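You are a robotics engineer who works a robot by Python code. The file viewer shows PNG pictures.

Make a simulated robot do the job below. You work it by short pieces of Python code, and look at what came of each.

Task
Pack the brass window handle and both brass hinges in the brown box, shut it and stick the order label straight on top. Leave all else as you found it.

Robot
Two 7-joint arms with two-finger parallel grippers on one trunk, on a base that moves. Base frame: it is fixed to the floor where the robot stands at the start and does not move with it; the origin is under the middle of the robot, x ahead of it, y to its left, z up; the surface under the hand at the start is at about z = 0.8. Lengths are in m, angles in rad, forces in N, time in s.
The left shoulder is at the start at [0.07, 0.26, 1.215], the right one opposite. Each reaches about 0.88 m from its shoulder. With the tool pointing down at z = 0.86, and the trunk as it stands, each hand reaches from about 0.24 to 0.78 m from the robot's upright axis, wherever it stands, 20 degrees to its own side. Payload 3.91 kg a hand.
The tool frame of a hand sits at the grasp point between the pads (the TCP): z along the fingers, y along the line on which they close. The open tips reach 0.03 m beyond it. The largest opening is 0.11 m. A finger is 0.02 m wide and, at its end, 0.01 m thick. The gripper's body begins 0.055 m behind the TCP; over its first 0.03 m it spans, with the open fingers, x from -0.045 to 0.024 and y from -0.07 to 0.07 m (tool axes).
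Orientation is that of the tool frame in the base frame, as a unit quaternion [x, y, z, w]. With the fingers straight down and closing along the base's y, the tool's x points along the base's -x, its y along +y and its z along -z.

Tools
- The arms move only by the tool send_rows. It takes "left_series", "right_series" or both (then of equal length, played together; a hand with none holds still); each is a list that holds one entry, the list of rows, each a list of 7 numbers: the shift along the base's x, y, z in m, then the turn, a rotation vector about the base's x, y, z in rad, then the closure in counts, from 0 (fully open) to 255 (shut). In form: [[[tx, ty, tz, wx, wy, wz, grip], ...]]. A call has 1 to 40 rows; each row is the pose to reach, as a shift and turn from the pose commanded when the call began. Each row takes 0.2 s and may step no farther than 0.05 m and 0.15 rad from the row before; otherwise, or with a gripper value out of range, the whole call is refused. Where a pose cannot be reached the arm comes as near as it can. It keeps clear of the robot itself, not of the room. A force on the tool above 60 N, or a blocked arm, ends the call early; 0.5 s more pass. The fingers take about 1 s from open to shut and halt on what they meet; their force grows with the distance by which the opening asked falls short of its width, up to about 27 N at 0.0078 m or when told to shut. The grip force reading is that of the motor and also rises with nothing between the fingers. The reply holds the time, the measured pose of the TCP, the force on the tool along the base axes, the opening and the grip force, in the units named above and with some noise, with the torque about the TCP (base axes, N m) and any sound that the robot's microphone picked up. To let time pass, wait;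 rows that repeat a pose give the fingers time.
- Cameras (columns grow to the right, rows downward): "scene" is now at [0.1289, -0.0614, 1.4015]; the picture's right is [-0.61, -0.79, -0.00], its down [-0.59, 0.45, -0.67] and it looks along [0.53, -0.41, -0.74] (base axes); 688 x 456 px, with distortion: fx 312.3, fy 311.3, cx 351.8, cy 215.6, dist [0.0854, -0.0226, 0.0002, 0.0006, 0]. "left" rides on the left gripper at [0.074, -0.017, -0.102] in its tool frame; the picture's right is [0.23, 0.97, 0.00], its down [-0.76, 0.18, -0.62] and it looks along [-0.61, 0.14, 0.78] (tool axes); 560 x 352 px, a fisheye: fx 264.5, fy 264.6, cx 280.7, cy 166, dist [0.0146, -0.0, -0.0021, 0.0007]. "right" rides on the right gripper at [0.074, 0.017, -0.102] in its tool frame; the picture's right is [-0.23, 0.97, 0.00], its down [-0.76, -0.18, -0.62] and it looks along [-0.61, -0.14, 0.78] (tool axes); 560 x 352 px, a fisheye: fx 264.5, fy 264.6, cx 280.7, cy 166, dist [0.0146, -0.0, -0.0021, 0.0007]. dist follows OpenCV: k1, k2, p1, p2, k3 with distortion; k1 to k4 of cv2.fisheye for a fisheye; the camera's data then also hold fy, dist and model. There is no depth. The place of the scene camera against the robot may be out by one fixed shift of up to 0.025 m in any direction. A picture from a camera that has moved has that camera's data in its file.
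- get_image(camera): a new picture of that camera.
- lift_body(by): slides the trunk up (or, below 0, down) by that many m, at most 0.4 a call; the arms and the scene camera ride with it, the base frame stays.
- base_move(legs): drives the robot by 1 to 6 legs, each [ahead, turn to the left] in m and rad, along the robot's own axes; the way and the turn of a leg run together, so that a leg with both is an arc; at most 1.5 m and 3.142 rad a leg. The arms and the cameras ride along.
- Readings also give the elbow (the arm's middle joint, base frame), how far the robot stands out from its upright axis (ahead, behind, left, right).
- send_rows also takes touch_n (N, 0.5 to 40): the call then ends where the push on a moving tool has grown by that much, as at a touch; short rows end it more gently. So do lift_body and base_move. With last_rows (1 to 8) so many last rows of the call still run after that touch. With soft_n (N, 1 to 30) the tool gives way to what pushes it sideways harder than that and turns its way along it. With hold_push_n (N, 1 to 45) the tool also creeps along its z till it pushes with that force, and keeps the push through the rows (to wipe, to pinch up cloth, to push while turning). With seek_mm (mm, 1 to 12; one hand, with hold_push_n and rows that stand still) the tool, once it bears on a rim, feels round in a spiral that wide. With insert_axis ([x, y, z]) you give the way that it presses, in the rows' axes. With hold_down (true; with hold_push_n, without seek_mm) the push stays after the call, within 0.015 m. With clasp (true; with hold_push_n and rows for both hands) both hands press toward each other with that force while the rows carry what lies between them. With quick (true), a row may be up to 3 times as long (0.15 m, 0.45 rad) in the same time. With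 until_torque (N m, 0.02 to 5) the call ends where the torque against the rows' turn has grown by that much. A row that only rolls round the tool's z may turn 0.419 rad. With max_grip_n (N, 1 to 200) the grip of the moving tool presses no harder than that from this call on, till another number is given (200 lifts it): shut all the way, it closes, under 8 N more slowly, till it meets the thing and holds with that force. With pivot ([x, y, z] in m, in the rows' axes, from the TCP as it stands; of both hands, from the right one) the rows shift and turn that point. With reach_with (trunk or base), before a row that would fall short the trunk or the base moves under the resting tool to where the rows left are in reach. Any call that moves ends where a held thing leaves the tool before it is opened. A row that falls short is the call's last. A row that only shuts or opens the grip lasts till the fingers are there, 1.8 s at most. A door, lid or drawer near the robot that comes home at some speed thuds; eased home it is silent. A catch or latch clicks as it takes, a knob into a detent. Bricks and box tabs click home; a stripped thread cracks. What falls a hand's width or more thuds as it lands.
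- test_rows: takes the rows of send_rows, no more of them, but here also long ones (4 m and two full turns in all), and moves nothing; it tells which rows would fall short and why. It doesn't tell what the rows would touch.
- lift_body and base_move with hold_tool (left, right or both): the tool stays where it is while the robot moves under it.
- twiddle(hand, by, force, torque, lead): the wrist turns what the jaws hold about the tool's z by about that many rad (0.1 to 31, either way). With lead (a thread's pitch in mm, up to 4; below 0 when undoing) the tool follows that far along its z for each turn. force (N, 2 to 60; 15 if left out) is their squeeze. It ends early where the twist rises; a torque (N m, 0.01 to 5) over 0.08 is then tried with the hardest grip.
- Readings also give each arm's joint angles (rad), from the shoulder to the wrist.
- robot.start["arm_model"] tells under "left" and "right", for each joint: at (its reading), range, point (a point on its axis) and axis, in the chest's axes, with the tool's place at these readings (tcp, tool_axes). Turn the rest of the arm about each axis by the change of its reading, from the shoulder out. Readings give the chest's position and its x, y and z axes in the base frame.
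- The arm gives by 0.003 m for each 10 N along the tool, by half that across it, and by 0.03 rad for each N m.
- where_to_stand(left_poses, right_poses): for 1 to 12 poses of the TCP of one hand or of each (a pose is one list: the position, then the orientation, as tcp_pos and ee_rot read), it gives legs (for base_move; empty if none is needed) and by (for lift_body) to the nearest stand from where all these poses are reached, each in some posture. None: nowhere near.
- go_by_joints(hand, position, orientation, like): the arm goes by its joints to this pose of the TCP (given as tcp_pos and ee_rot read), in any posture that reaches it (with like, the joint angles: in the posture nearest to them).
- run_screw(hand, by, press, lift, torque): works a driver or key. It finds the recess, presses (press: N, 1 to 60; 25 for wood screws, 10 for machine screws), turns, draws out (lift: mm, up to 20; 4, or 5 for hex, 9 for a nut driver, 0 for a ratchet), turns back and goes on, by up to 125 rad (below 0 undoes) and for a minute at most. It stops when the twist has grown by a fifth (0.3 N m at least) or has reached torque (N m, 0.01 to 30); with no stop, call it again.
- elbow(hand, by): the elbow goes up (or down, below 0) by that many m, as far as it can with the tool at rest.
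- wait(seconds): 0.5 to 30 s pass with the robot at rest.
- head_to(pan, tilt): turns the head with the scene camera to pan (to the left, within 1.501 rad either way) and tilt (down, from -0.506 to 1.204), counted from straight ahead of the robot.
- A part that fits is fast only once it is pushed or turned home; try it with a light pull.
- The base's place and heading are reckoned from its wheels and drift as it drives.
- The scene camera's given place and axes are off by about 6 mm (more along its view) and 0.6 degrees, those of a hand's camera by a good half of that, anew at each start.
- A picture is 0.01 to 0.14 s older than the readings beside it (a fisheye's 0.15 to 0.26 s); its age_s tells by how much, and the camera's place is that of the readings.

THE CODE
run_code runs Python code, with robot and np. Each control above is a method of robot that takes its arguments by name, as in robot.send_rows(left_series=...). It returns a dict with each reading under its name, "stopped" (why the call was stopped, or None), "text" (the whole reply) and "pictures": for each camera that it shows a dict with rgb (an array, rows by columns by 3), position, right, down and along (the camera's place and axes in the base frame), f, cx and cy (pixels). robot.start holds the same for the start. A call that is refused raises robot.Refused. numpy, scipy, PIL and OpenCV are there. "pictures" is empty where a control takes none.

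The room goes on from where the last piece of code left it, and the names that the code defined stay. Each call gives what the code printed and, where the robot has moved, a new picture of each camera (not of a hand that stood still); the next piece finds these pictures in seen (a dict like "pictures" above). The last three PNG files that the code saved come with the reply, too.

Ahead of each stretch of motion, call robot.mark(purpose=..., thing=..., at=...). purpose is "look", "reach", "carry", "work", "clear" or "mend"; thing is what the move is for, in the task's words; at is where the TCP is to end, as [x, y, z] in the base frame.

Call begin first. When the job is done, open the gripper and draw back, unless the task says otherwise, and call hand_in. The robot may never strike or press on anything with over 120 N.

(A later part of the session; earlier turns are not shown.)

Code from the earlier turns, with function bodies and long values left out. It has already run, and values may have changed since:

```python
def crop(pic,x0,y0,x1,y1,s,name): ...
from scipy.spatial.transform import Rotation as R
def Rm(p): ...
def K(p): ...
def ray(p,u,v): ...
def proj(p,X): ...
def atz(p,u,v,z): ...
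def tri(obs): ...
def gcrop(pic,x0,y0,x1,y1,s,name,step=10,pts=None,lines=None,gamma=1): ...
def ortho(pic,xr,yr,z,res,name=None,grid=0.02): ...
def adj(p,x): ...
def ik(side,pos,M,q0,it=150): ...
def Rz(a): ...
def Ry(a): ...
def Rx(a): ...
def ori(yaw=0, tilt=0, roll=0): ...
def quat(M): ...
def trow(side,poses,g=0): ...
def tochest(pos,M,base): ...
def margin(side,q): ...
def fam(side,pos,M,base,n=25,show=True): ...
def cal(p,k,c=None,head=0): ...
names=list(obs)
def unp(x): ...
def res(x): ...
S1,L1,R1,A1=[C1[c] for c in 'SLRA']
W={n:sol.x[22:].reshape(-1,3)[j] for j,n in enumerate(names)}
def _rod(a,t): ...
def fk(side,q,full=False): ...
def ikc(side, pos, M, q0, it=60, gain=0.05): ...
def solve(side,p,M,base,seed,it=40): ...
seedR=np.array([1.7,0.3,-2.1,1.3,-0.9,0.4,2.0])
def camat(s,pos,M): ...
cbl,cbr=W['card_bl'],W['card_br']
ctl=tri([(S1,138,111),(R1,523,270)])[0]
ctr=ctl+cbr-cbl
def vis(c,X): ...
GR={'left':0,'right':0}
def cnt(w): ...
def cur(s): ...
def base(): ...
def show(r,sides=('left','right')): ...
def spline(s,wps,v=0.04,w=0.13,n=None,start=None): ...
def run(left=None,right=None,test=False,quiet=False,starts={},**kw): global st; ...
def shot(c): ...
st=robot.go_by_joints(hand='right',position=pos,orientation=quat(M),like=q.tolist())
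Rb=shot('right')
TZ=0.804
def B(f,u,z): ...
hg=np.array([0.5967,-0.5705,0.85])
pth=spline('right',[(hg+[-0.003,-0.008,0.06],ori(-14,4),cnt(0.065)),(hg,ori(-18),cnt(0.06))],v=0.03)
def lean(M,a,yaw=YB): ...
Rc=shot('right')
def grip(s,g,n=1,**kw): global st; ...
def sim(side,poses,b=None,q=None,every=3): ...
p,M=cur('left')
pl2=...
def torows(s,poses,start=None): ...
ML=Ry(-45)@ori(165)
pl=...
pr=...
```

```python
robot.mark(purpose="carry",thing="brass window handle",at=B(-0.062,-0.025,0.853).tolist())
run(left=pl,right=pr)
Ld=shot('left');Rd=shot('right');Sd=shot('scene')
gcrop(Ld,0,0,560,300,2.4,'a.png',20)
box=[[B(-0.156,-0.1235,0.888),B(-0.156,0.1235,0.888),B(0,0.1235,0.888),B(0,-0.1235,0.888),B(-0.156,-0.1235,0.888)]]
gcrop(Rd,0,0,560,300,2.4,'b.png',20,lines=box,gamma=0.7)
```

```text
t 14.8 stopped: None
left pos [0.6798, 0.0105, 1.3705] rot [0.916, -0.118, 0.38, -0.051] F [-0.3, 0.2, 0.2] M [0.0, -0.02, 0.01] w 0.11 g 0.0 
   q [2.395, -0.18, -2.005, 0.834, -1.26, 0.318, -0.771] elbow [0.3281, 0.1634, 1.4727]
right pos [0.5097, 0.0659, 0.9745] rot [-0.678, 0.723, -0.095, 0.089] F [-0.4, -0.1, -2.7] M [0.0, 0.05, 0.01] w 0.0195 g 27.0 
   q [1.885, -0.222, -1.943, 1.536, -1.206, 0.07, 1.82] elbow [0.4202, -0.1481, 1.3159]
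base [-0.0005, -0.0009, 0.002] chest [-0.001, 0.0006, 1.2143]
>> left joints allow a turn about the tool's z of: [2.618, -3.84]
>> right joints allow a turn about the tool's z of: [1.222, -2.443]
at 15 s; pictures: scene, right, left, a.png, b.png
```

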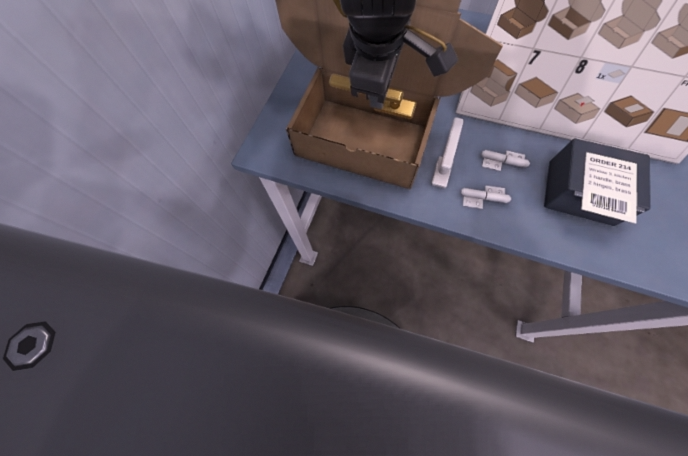

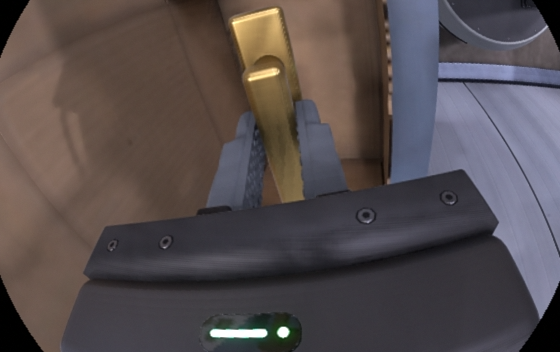

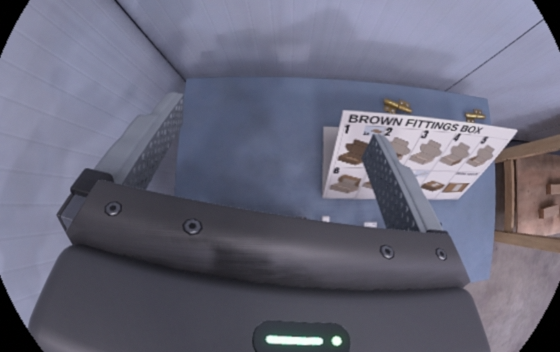

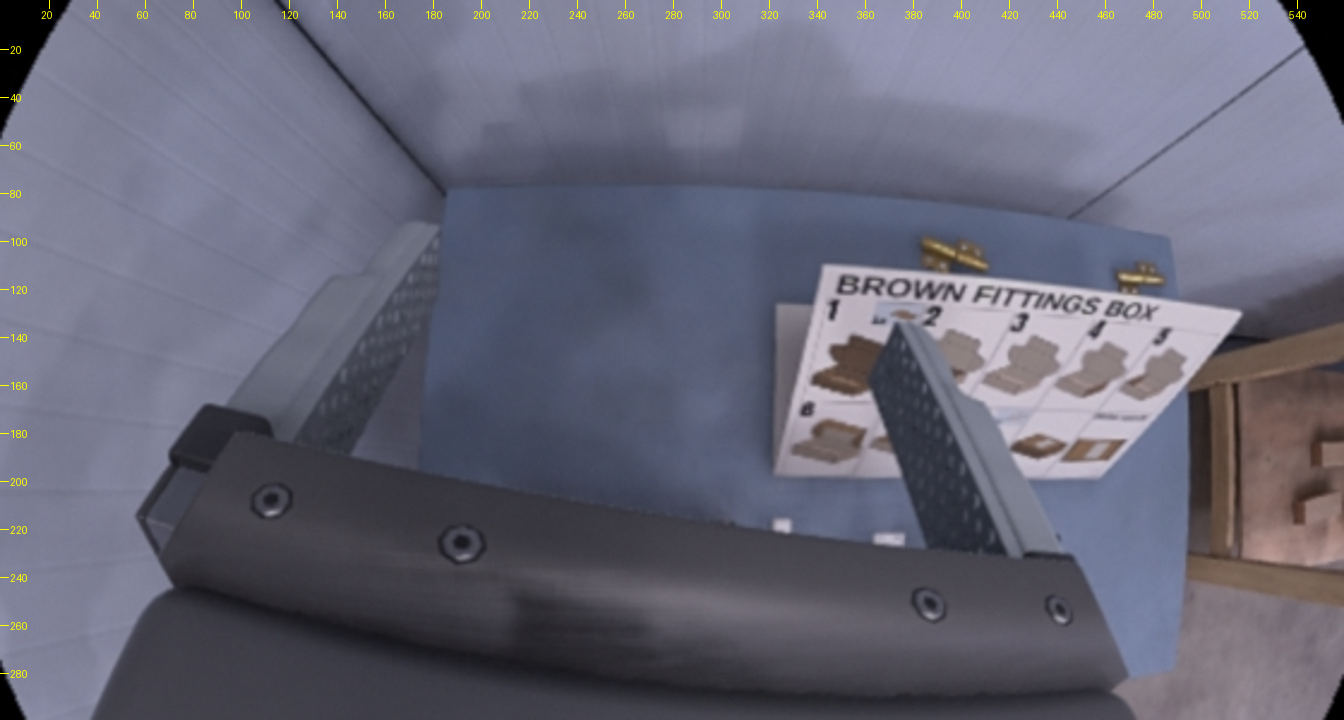

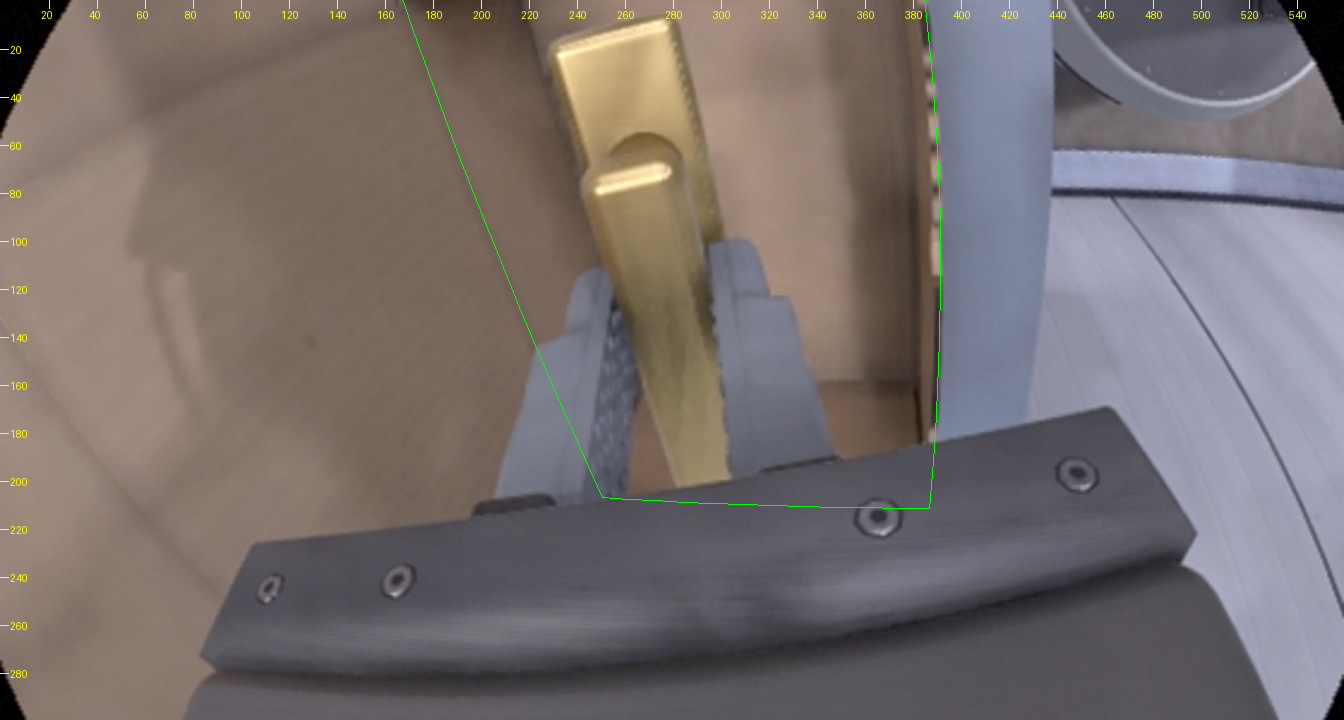

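```python
MH=lean(ori(86),15)
pth=spline('right',[(B(-0.078,-0.02,0.91),MH),(B(-0.064,-0.018,0.868),MH)],v=0.035)
run(right=pth,test=True)
run(right=pth)
if not st['stopped']:
    p,M=cur('right')
    run(right=[(p+[0.0005*i,0,-0.005*i],MH,255) for i in range(1,5)],touch_n=2.0)
gcrop(Ld,370,85,500,140,10,'a.png',10)
```

```text
5 rows: every row is in reach
t 16.4 stopped: None
right pos [0.5396, 0.0705, 0.867] rot [-0.675, 0.725, -0.096, 0.091] F [-0.4, 0.3, -1.9] M [0.04, 0.03, -0.01] w 0.0195 g 27.1 
   q [1.634, -0.274, -2.061, 1.278, -1.119, -0.068, 1.656] elbow [0.4281, -0.1306, 1.2236]
base [-0.0005, -0.0009, 0.002] chest [-0.0004, 0.0008, 1.2166]
>> right joints allow a turn about the tool's z of: [1.571, -4.887]
t 17.8 stopped: stopped in row 4 (right hand): the force on the tool changed by as much as was asked; the commanded pose now lies on the row's line, as far along as the tool got
right pos [0.5426, 0.0718, 0.8547] rot [-0.676, 0.726, -0.093, 0.087] F [0.2, -0.2, -2.3] M [0.04, 0.05, 0.06] w 0.0195 g 26.8 
   q [1.581, -0.272, -2.033, 1.229, -1.141, -0.096, 1.604] elbow [0.4267, -0.1303, 1.2088]
base [-0.0005, -0.0009, 0.002] chest [-0.0001, 0.0003, 1.2188]
>> right joints allow a turn about the tool's z of: [1.571, -4.887]
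>> stopped in row 4 (right hand): the force on the tool changed by as much as was asked; the commanded pose now lies on the row's line, as far along as the tool got
at 18 s; pictures: scene, right, a.png
```

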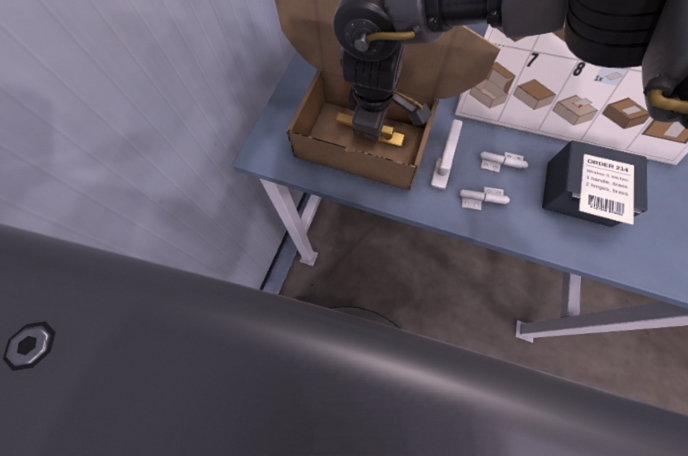

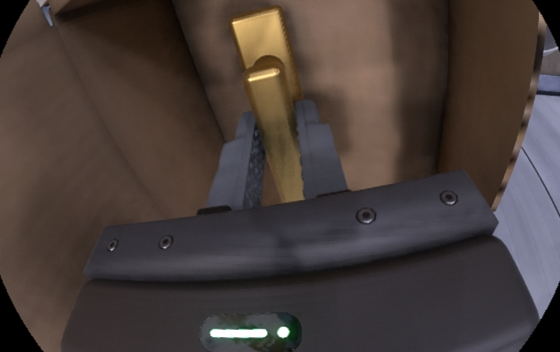

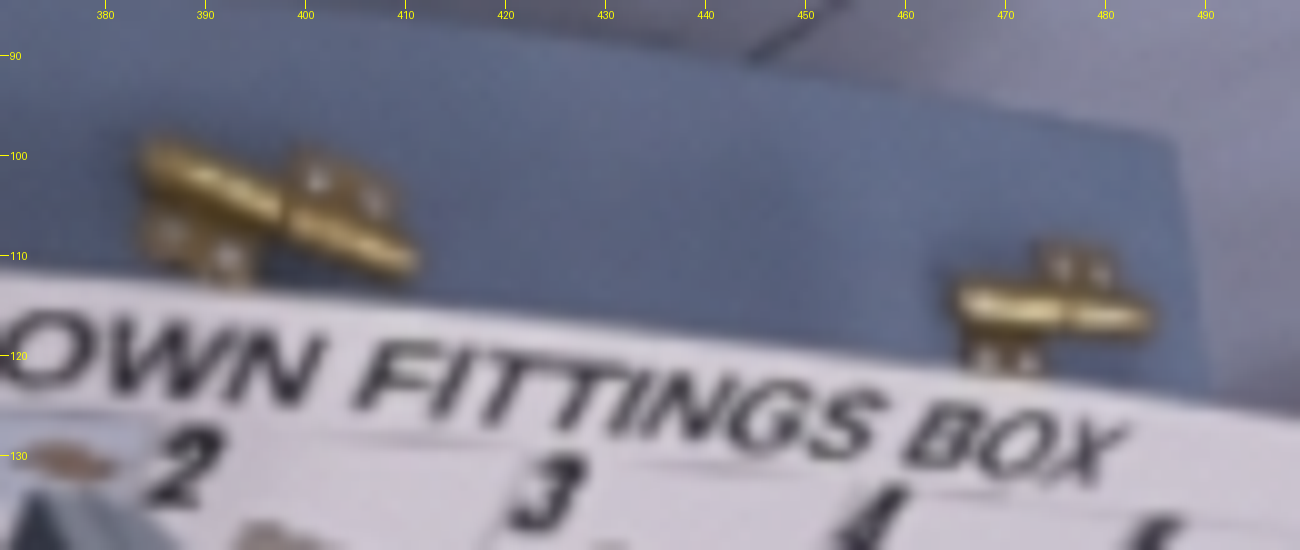

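```python
h2a,h2b=atz(Ld,383.5,100.3,TZ+0.009),atz(Ld,411.5,110.8,TZ+0.009); h1a,h1b=atz(Ld,464.8,114.3,TZ+0.009),atz(Ld,484.8,116.5,TZ+0.009)
print(h2a,h2b,np.linalg.norm(h2a-h2b),np.degrees(np.arctan2(*(h2a-h2b)[1::-1])));print(h1a,h1b)
print('card tl,tr',atz(Ld,342,109.5,1.067),atz(Ld,517,129,1.066),'base',atz(Ld,322.5,126,TZ),'tab',atz(Ld,186,78,TZ),atz(Ld,486.5,98.5,TZ))
def vline(ob):
    A=[];b=[]
    for p,u,v in ob:
        d=ray(p,u,v); n=np.array([-d[1],d[0]]);n/=np.linalg.norm(n); A.append(n); b.append(n@p['position'][:2])
    x=np.linalg.lstsq(np.array(A),np.array(b),rcond=None)[0]; return x,np.array(A)@x-b
print('seam',vline([(S1,318,30),(Rb,288.5,187),(Ld,500,50)]))
print('corner',vline([(Ld,150,42),(R1,545,217)]))
print('skirt',atz(Rd,470,63,0),atz(Rd,540,67,0))
def segd(P,a,b):
    t=np.clip((P-a)@(b-a)/np.sum((b-a)**2),0,1); return np.linalg.norm(P-a-t[:,None]*(b-a),axis=1)
def rectd(P,o,e1,e2):
    a=np.clip((P-o)@e1/(e1@e1),0,1); b=np.clip((P-o)@e2/(e2@e2),0,1); return np.linalg.norm(P-o-a[:,None]*e1-b[:,None]*e2,axis=1)
def armpts(pts,p):
    Ps=[];rs=[]
    for a,b,r0,r1 in ((pts[1],pts[3],0.065,0.065),(pts[3],pts[4],0.06,0.045),(pts[4],pts[5],0.05,0.05),(pts[5],pts[5]+(p-pts[5])*0.5,0.05,0.045)):
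        Ps.append(np.linspace(a,b,10)); rs.append(np.linspace(r0,r1,10))
    return np.concatenate(Ps),np.concatenate(rs)
def cardclear(pts,p):
    Ps,rs=armpts(pts,p); return (rectd(Ps,cbl,cbr-cbl,ctl-cbl)-rs).min()
h2=(h2a+h2b)/2; yaw2=np.degrees(np.arctan2(*(h2a-h2b)[1::-1]))
T=[('hinge2',[h2[0],h2[1],0.837],ori(yaw2)),('h2up',[h2[0]-0.02,h2[1],1.14],ori(yaw2)),('hinge1',[0.872,-0.615,0.837],ori(86,0)),('boxh',B(-0.097,-0.048,0.84),ori(86)),('boxh2',B(-0.097,0.048,0.84),ori(86)),('boxup',B(-0.1,0.048,0.93),ori(86))]
out=[]
for bx,by in [(0.18,-0.2),(0.185,-0.13),(0.14,-0.2),(0.14,-0.13),(0.16,-0.16)]:
  for h in (25,32,40):
    for cz in (1.215,1.29,1.36):
        b=(bx,by,h,cz); o=[solve('right',p,M,b,seedR,25) for n,p,M in T]
        sc=[round(float(m if e<1e-3 else -e*5),2) for q,e,m,pts in o]; cc=round(float(cardclear(o[0][3],np.array(T[0][1]))),3); out.append((round(min(min(sc),cc*6),2),b,sc,cc))
out.sort(key=lambda a:-a[0])
for o in out[:14]: print(o)
```

```text
[ 0.9249 -0.273   0.813 ] [ 0.8961 -0.3595  0.813 ] 0.09122069248181884 71.62015597809123
[ 0.895  -0.5609  0.813 ] [ 0.893  -0.6517  0.813 ]
card tl,tr [ 0.8089 -0.0903  1.067 ] [ 0.7859 -0.5126  1.066 ] base [ 0.8504 -0.0919  0.804 ] tab [1.0158 0.3043 0.804 ] [ 0.9623 -0.6864  0.804 ]
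seam (array([ 1.0524, -0.64  ]), array([ 0.0095, -0.005 , -0.0058]))
corner (array([1.2004, 0.4816]), array([-0., -0.]))
skirt [0.0369 0.3974 0.    ] [-0.3357  0.4173  0.    ]
(0.16, (0.185, -0.13, 32, 1.36), [0.46, 0.16, 0.41, 0.38, 0.18, 0.19], 0.057)
(0.14, (0.14, -0.2, 40, 1.36), [0.44, 0.14, 0.43, 0.44, 0.2, 0.25], 0.047)
(0.12, (0.18, -0.2, 40, 1.36), [0.48, 0.12, 0.46, 0.38, 0.17, 0.2], 0.065)
(0.12, (0.16, -0.16, 32, 1.36), [0.43, 0.19, 0.38, 0.35, 0.12, 0.15], 0.044)
(0.11, (0.16, -0.16, 32, 1.29), [0.44, 0.11, 0.43, 0.35, 0.15, 0.17], 0.047)
(0.09, (0.14, -0.13, 25, 1.29), [0.32, 0.14, 0.09, 0.31, 0.1, 0.12], 0.021)
(0.09, (0.16, -0.16, 40, 1.36), [0.47, 0.09, 0.43, 0.43, 0.3, 0.32], 0.057)
(0.08, (0.185, -0.13, 32, 1.29), [0.46, 0.08, 0.44, 0.36, 0.19, 0.19], 0.056)
(0.08, (0.14, -0.13, 32, 1.29), [0.42, 0.08, 0.31, 0.4, 0.24, 0.26], 0.038)
(0.07, (0.185, -0.13, 25, 1.215), [0.41, 0.08, 0.4, 0.24, 0.07, 0.08], 0.041)
(0.06, (0.185, -0.13, 25, 1.29), [0.43, 0.16, 0.41, 0.25, 0.06, 0.07], 0.047)
(0.05, (0.18, -0.2, 32, 1.215), [0.41, 0.07, 0.38, 0.24, 0.05, 0.06], 0.048)
(0.05, (0.185, -0.13, 25, 1.36), [0.42, 0.22, 0.33, 0.27, 0.05, 0.06], 0.045)
(0.05, (0.14, -0.2, 32, 1.215), [0.4, 0.05, 0.4, 0.3, 0.08, 0.1], 0.033)
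at 18 s; pictures: none, as the robot has not moved
```

```python
SB=np.array([0.175,-0.14]); HB=33
dp=np.r_[(Rz(-HB)@np.r_[np.array([0.86,-0.34])-SB,0])[:2],1.05]; print(dp)
robot.mark(purpose="clear",thing="brass window handle",at=dp.tolist())
GR['right']=cnt(0.046)
pth=spline('right',[(B(-0.078,-0.018,0.91),MH),(B(-0.11,-0.05,0.985),lean(ori(85),10)),([0.47,-0.2,1.03],ori(70,0)),(dp,ori(72-HB))],v=0.044)
run(right=pth,test=True); sim('right',pth)
grip('right',cnt(0.046))
Re=shot('right')
run(right=pth)
Se=shot('scene'); gcrop(Se,260,0,520,200,5,'a.png',10,gamma=0.7,lines=box)
```

```text
[ 0.4656 -0.5408  1.05  ]
20 rows: every row is in reach
0 [0.537 0.072 0.878] e 0.000 m 0.14 [ 1.63 -0.26 -2.01  1.29 -1.17 -0.08  1.64] elb [ 0.43 -0.14  1.23] wr [0.49 0.08 1.06]
3 [0.494 0.045 0.983] e 0.000 m 0.24 [ 1.91 -0.16 -1.95  1.62 -1.17  0.14  1.86] elb [ 0.42 -0.17  1.33] wr [0.46 0.05 1.17]
6 [ 0.478 -0.05   1.013] e 0.000 m 0.39 [ 2.04  0.08 -2.02  1.89 -1.07  0.23  1.99] elb [ 0.42 -0.26  1.38] wr [ 0.46 -0.05  1.2 ]
9 [ 0.471 -0.181  1.028] e 0.000 m 0.40 [ 2.12  0.41 -2.13  2.05 -1.06  0.29  1.91] elb [ 0.38 -0.38  1.39] wr [ 0.47 -0.18  1.22]
12 [ 0.468 -0.297  1.039] e 0.000 m 0.31 [ 2.19  0.69 -2.22  2.07 -1.15  0.31  1.8 ] elb [ 0.33 -0.48  1.38] wr [ 0.47 -0.3   1.23]
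15 [ 0.466 -0.414  1.046] e 0.000 m 0.18 [ 2.27  0.92 -2.31  1.95 -1.28  0.32  1.61] elb [ 0.27 -0.55  1.36] wr [ 0.47 -0.41  1.24]
18 [ 0.466 -0.523  1.05 ] e 0.000 m 0.07 [ 2.33  1.06 -2.39  1.7  -1.4   0.32  1.38] elb [ 0.23 -0.58  1.34] wr [ 0.47 -0.52  1.24]
19 [ 0.466 -0.541  1.05 ] e 0.000 m 0.06 [ 2.33  1.07 -2.4   1.64 -1.41  0.32  1.34] elb [ 0.23 -0.58  1.34] wr [ 0.47 -0.54  1.24]
t 18.6 stopped: None
right pos [0.5427, 0.0717, 0.8545] rot [-0.676, 0.726, -0.093, 0.087] F [0.2, 0.3, -0.5] M [-0.01, -0.02, 0.0] w 0.0465 g 0.2 
   q [1.581, -0.272, -2.033, 1.227, -1.14, -0.096, 1.604] elbow [0.4267, -0.1303, 1.2088]
base [-0.0005, -0.0009, 0.002] chest [-0.0003, 0.0003, 1.2189]
>> left_mean force: [-0.1, -0.19, 0.2]
>> right_mean force: [0.09, -0.02, -0.57]
>> right joints allow a turn about the tool's z of: [1.571, -4.887]
t 23.0 stopped: None
right pos [0.4664, -0.5417, 1.0511] rot [-0.335, 0.942, -0.002, 0.001] F [-0.4, 0.5, -0.3] M [0.01, 0.0, -0.01] w 0.0465 g 0.2 
   q [2.311, 1.084, -2.354, 1.639, -1.44, 0.309, 1.333] elbow [0.2288, -0.5851, 1.3337]
base [-0.0005, -0.0009, 0.002] chest [0.001, 0.0002, 1.2162]
>> right joints allow a turn about the tool's z of: [1.571, -4.363]
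at 23 s; pictures: scene, right, a.png
```

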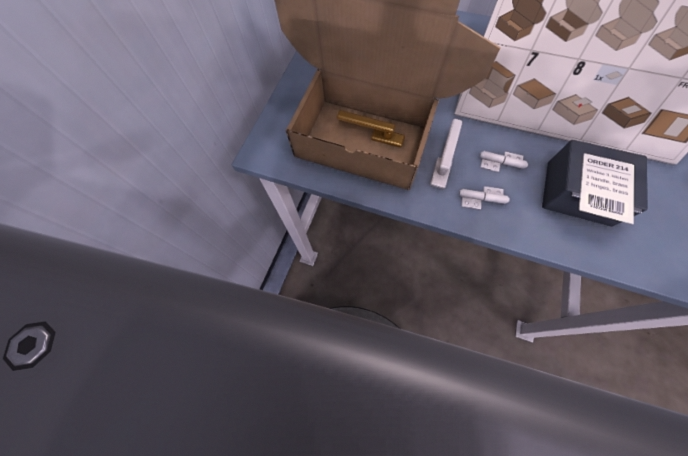

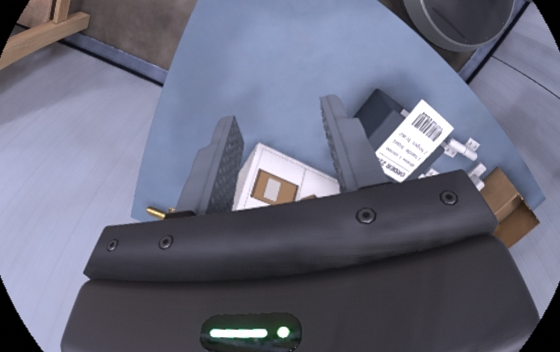

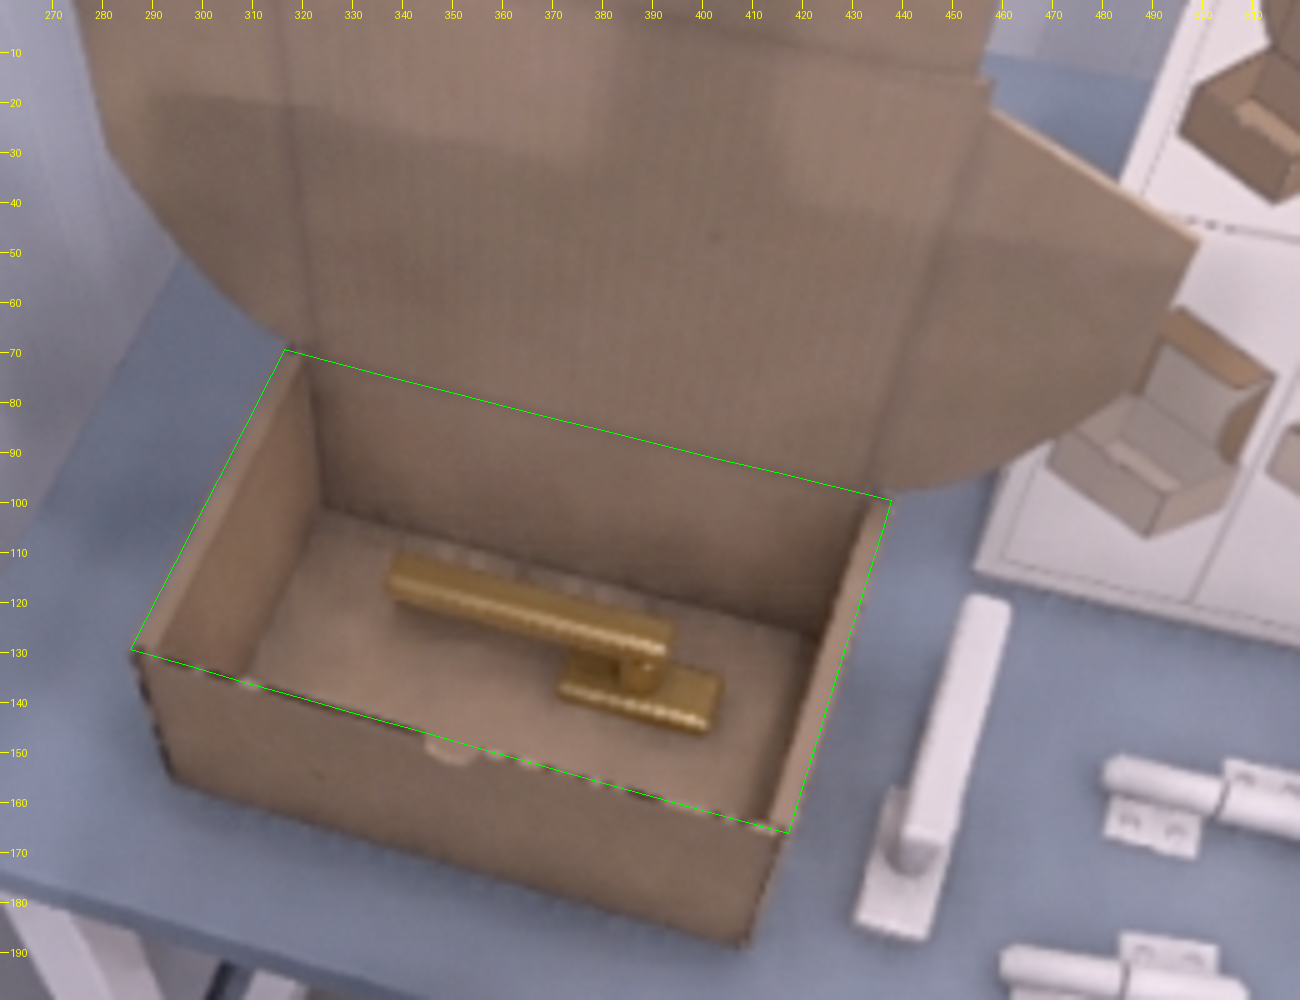

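```python
Rf=shot('right')
robot.mark(purpose="reach",thing="brass hinge",at=[0.893,-0.323,0.837])
st=robot.lift_body(by=0.12); print(st['stopped'])
a=np.arctan2(SB[1],SB[0]); 
st=robot.base_move(legs=[[0,float(a)],[float(np.linalg.norm(SB)),0],[0,float(np.radians(31.5)-a)]]); show(st)
Rg=shot('right');Lg=shot('left');Sg=shot('scene')
cardL=[[cbl,cbr,ctr,ctl,cbl]]
gcrop(Rg,0,0,560,260,2.4,'a.png',20,lines=box+cardL)
gcrop(Sg,200,0,688,300,2.7,'b.png',20,lines=box+cardL,pts=np.array([W[n] for n in names]))
```

```text
None
t 32.0 stopped: None
left pos [0.7484, 0.2186, 1.4913] rot [0.914, 0.134, 0.352, -0.15] F [0.7, 0.6, 0.1] M [-0.02, 0.0, 0.01] w 0.11 g 0.0 
   q [2.393, -0.173, -2.0, 0.853, -1.257, 0.309, -0.761] elbow [0.3647, 0.1719, 1.598]
right pos [0.853, -0.3621, 1.1703] rot [-0.578, 0.816, -0.002, 0.003] F [0.0, -0.2, 0.0] M [0.02, -0.06, -0.01] w 0.0465 g 0.0 
   q [2.314, 1.08, -2.363, 1.642, -1.433, 0.311, 1.339] elbow [0.6755, -0.5193, 1.4559]
base [0.1694, -0.143, 0.55] chest [0.173, -0.1422, 1.3372]
at 32 s; pictures: scene, right, left, a.png, b.png
```

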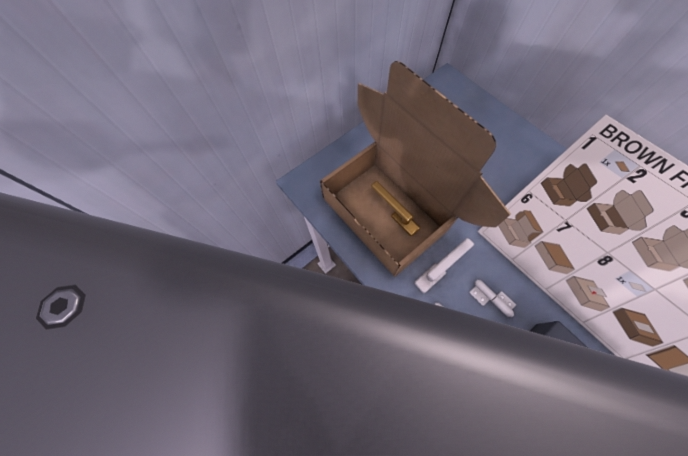

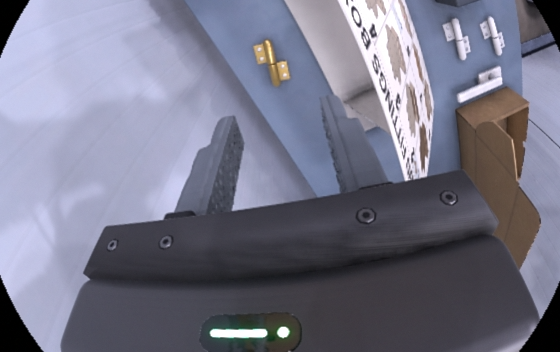

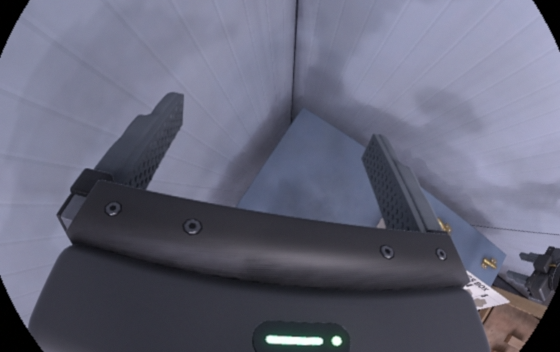

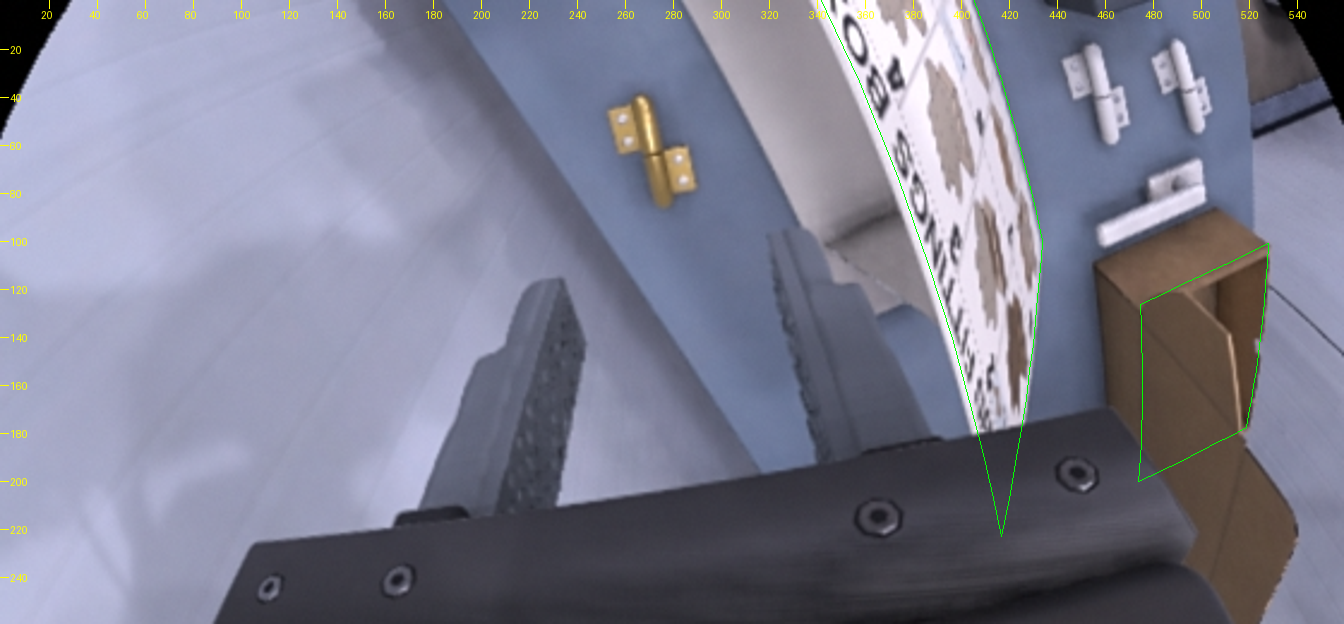

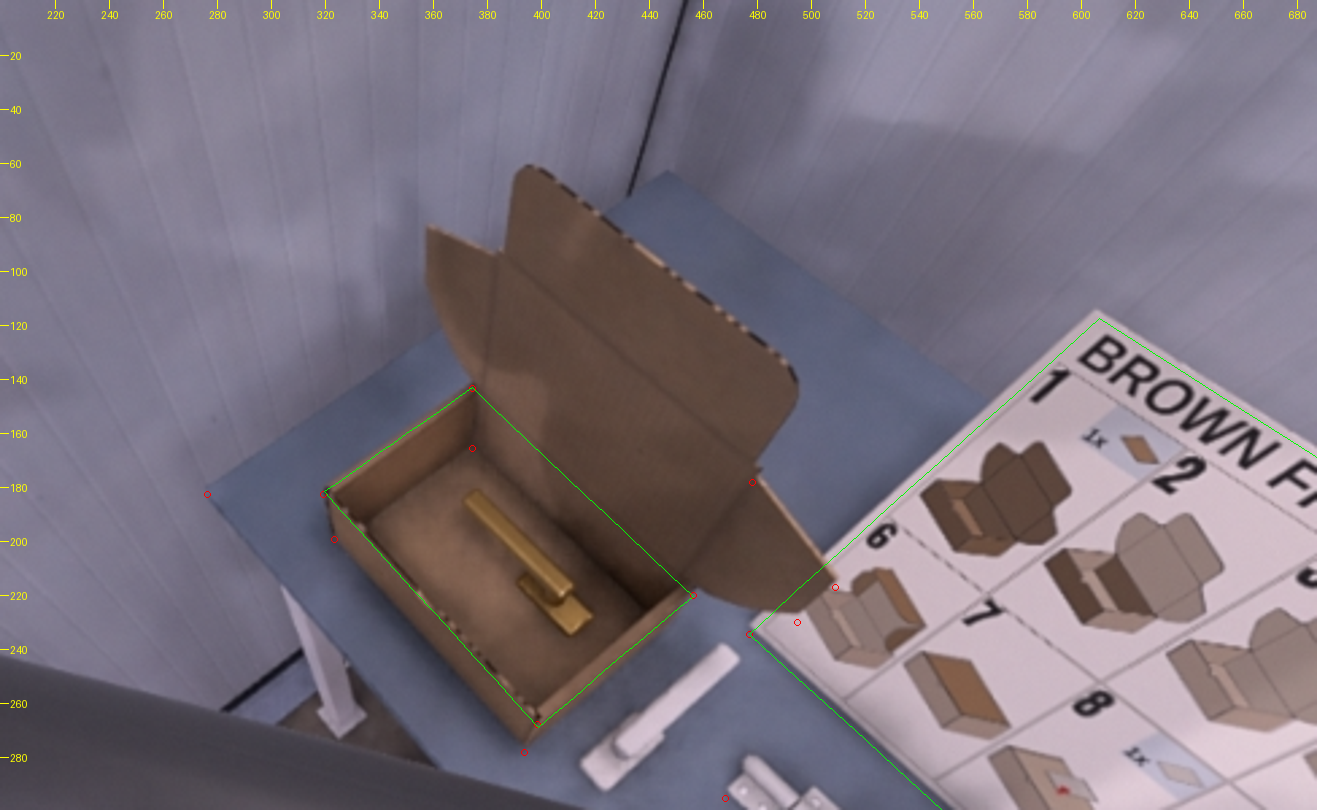

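```python
gcrop(Rg,235,25,315,100,12,'a.png',5)
h2a,h2b=atz(Rg,276.3,85.5,TZ+0.009),atz(Rg,266,39.5,TZ+0.009); h2=(h2a+h2b)/2; yaw2=np.degrees(np.arctan2(*(h2a-h2b)[1::-1])); print(h2a,h2b,h2,yaw2,np.linalg.norm(h2a-h2b))
print('card top',atz(Rg,340,2,1.067),atz(Rg,375,76,1.067),atz(Rg,403,178,1.067),'base edge',atz(Rg,288,3,TZ),atz(Rg,333,92,TZ),'table edge',atz(Rg,188,4,TZ),atz(Rg,315,193,TZ))
def sim(side,poses,b=None,q=None,every=3):
    b=b or base(); q=np.array(q if q is not None else st[side+'_joint angles'])
    for i,(p,M,g) in enumerate(poses):
        q,e,m,pts=solve(side,p,M,b,q,10)
        if i%every==0 or i==len(poses)-1 or e>1e-3: print(i,p.round(3),'e %.3f m %.2f'%(e,m),q.round(2),'elb',pts[3].round(2),'wr',pts[5].round(2),'card %.3f'%cardclear(pts,p))
    return q
pth=spline('right',[([h2[0]-0.003,h2[1]-0.012,1.08],ori(yaw2)),([h2[0],h2[1]-0.003,0.9],ori(yaw2))],v=0.04)
sim('right',pth+[(np.r_[h2[:2],0.837],ori(yaw2),0)],every=2); run(right=pth,test=True)
```

```text
[ 0.9163 -0.2755  0.813 ] [ 0.8836 -0.3579  0.813 ] [ 0.9    -0.3167  0.813 ] 68.37493349651895 0.08870142892044883
card top [ 0.7804 -0.3904  1.067 ] [ 0.7823 -0.3219  1.067 ] [ 0.7951 -0.1944  1.067 ] base edge [ 0.8181 -0.3911  0.804 ] [ 0.8331 -0.2043  0.804 ] table edge [ 0.9575 -0.4911  0.804 ] [0.9906 0.0147 0.804 ]
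0 [ 0.865 -0.353  1.153] e 0.000 m 0.09 [ 2.25  1.05 -2.37  1.59 -1.37  0.31  1.34] elb [ 0.68 -0.51  1.45] wr [ 0.86 -0.35  1.34] card 0.155
2 [ 0.896 -0.33   1.09 ] e 0.000 m 0.21 [ 2.    0.98 -2.29  1.43 -1.25  0.28  1.34] elb [ 0.71 -0.47  1.42] wr [ 0.9  -0.33  1.28] card 0.119
4 [ 0.899 -0.324  1.022] e 0.000 m 0.32 [ 1.8   0.97 -2.21  1.38 -1.15  0.21  1.34] elb [ 0.72 -0.46  1.37] wr [ 0.9  -0.32  1.21] card 0.082
6 [ 0.9   -0.32   0.949] e 0.000 m 0.42 [ 1.59  0.93 -2.15  1.27 -1.04  0.17  1.31] elb [ 0.73 -0.44  1.33] wr [ 0.9  -0.32  1.14] card 0.071
8 [ 0.9  -0.32  0.9 ] e 0.000 m 0.48 [ 1.45  0.89 -2.09  1.17 -0.97  0.16  1.27] elb [ 0.73 -0.43  1.29] wr [ 0.9  -0.32  1.09] card 0.068
9 [ 0.9   -0.317  0.837] e 0.000 m 0.50 [ 1.29  0.8  -2.07  0.99 -0.87  0.19  1.24] elb [ 0.73 -0.4   1.24] wr [ 0.9  -0.32  1.03] card 0.050
9 rows: every row is in reach
at 32 s; pictures: scene, a.png
```

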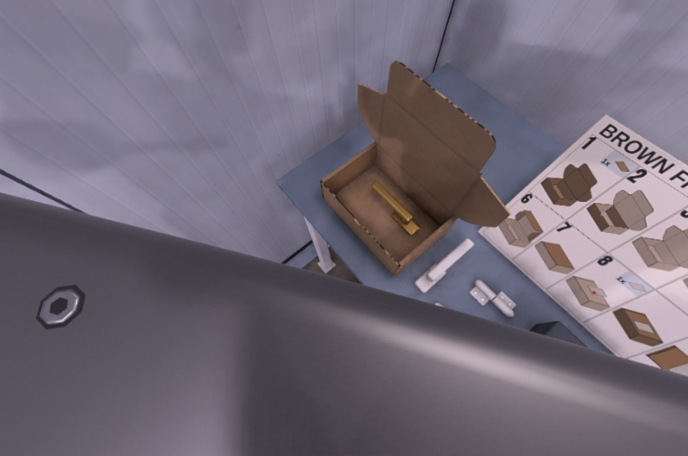

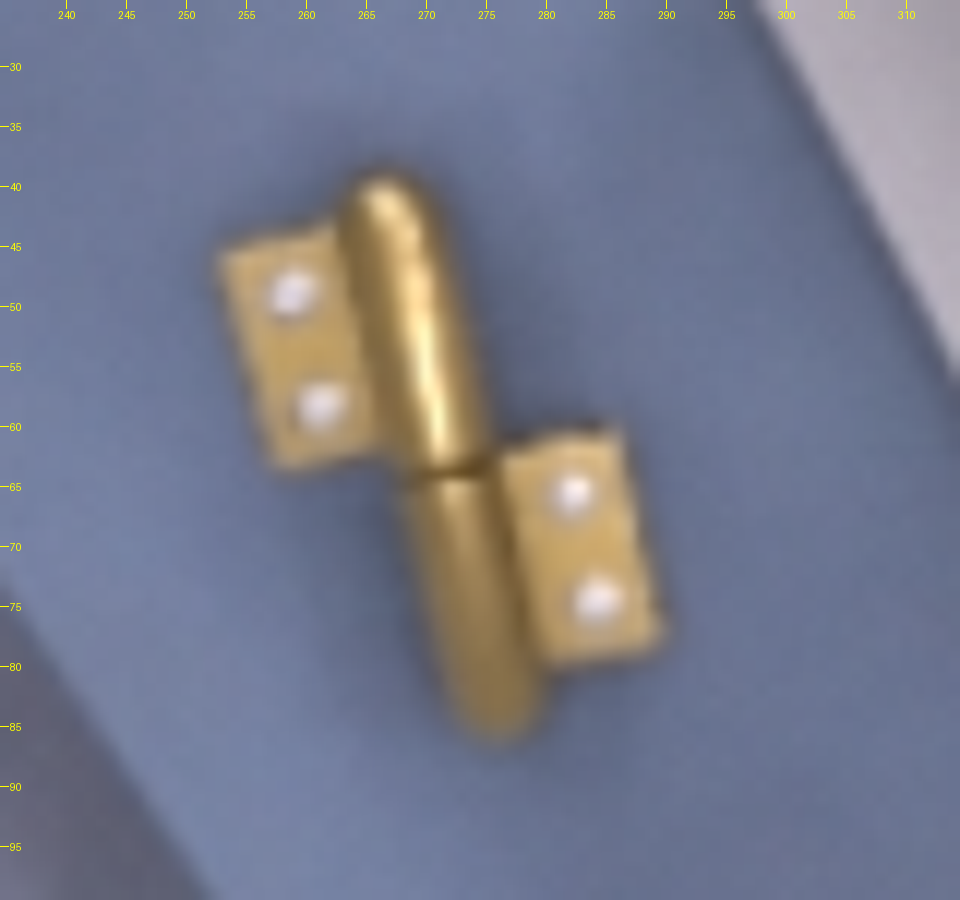

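```python
robot.mark(purpose="reach",thing="brass hinge",at=[float(h2[0]),float(h2[1]),0.837])
run(right=pth)
def realpts(s):
    b=base(); return fk(s,st[s+'_joint angles'],True)[2]@Rz(b[2]).T+[b[0],b[1],b[3]]
print('card clear',cardclear(realpts('right'),cur('right')[0]))
Rh=shot('right'); gcrop(Rh,180,0,400,160,6,'a.png',10,lines=[[h2a,h2b]])
```

```text
t 34.4 stopped: None
right pos [0.8999, -0.3189, 0.9007] rot [-0.561, 0.828, 0.0, 0.0] F [0.5, -0.1, 0.3] M [0.03, -0.01, -0.02] w 0.0465 g 0.2 
   q [1.468, 0.881, -2.135, 1.173, -0.944, 0.175, 1.295] elbow [0.7322, -0.4279, 1.2933]
base [0.1694, -0.143, 0.55] chest [0.1715, -0.1432, 1.3379]
>> right joints allow a turn about the tool's z of: [1.92, -4.363]
card clear 0.06681509564538815
at 34 s; pictures: scene, right, a.png
```

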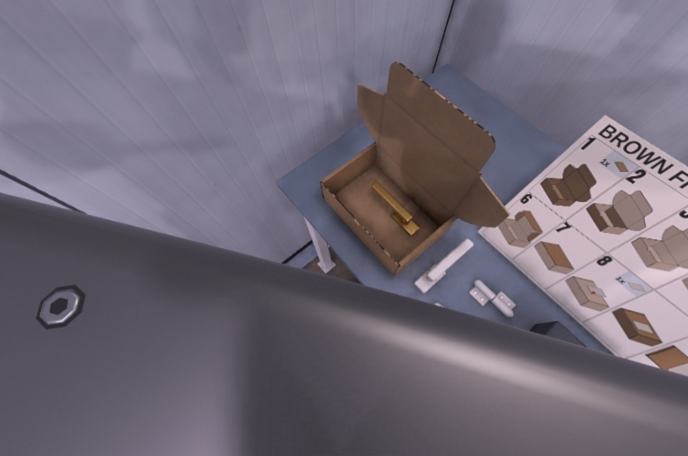

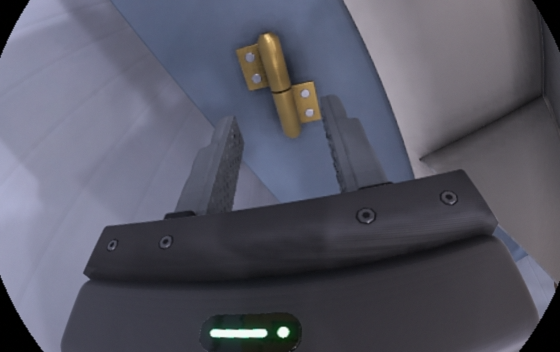

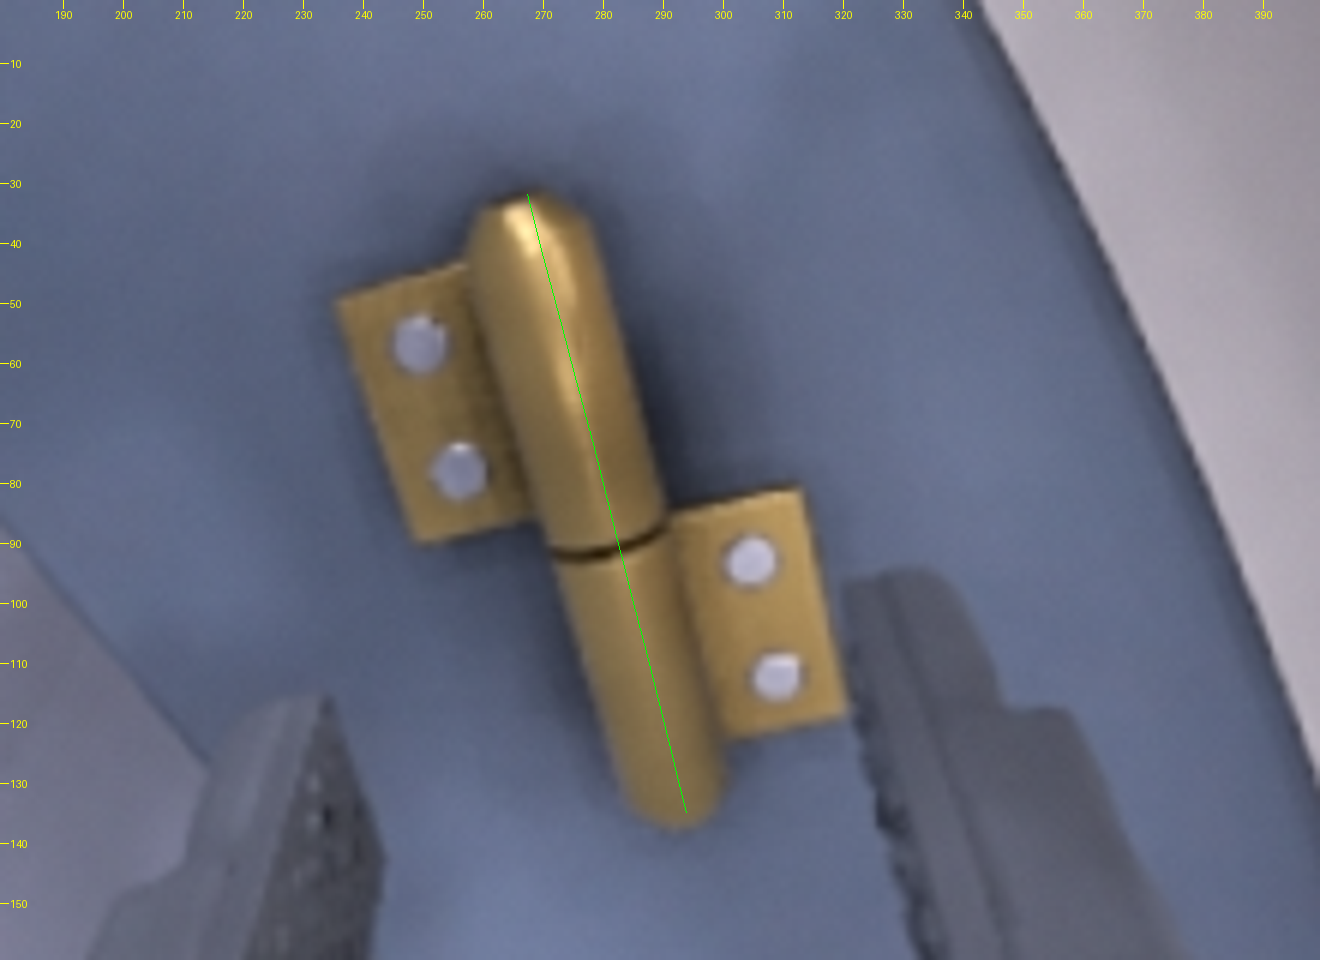

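```python
for a,b_ in (((252.7,45.3),(235,49.3)),((257.3,63.7),(248.7,90)),((286,60.3),(313,81)),((290,78.3),(321,118.5)),((272,63.7),(281,91.5))): print(tri([(Rg,*a),(Rh,*b_)]))
p,M=cur('right'); print(proj(Rh,[p+M@[0.01,b*0.0232,0.03] for b in (-1,1)]))
hc=(atz(Rh,235,49.3,0.806)+atz(Rh,321,118.5,0.806)+atz(Rh,248.7,90,0.806)+atz(Rh,313,81,0.806))/4+M@[0,0.002,0]; print(hc)
M=ori(yaw2)
run(right=spline('right',[([hc[0],hc[1],0.848],M,cnt(0.04))],v=0.03))
p,_=cur('right')
run(right=[(np.r_[hc[:2],p[2]-0.004*i],M,GR['right']) for i in range(1,5)],touch_n=2.0)
```

```text
(array([ 0.9063, -0.3632,  0.8252]), [[0.0, 0.3], [-0.1, -0.8]])
(array([ 0.9209, -0.3303,  0.8158]), [[-0.2, -0.1], [0.4, 0.1]])
(array([ 0.8776, -0.3043,  0.8029]), [[-0.3, 0.4], [0.8, -0.9]])
(array([ 0.89  , -0.2708,  0.8031]), [[-0.4, 0.2], [0.8, -0.5]])
(array([ 0.898 , -0.3189,  0.8273]), [[-0.7, 0.2], [1.6, -0.4]])
[[236.8712 115.6666]
 [317.7806  98.3322]]
[ 0.8993 -0.3158  0.806 ]
t 35.4 stopped: None
right pos [0.8985, -0.3163, 0.8472] rot [-0.562, 0.827, 0.002, 0.001] F [1.0, 0.4, -0.4] M [0.02, -0.02, 0.01] w 0.0406 g 0.1 
   q [1.333, 0.808, -2.121, 1.031, -0.855, 0.201, 1.272] elbow [0.7321, -0.4052, 1.2562]
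base [0.1694, -0.143, 0.55] chest [0.1715, -0.1433, 1.338]
>> right joints allow a turn about the tool's z of: [2.094, -4.538]
t 37.0 stopped: stopped in row 4 (right hand): the force on the tool changed by as much as was asked; the commanded pose now lies on the row's line, as far along as the tool got
right pos [0.8993, -0.3168, 0.8331] rot [-0.562, 0.827, 0.001, 0.001] F [-1.1, 0.4, 0.5] M [0.04, 0.01, 0.0] w 0.0405 g 0.0 
   q [1.297, 0.784, -2.117, 0.977, -0.831, 0.215, 1.262] elbow [0.729, -0.4006, 1.247]
base [0.1694, -0.143, 0.55] chest [0.1716, -0.1431, 1.3379]
>> right joints allow a turn about the tool's z of: [2.269, -4.538]
>> stopped in row 4 (right hand): the force on the tool changed by as much as was asked; the commanded pose now lies on the row's line, as far along as the tool got
at 37 s; pictures: scene, right
```

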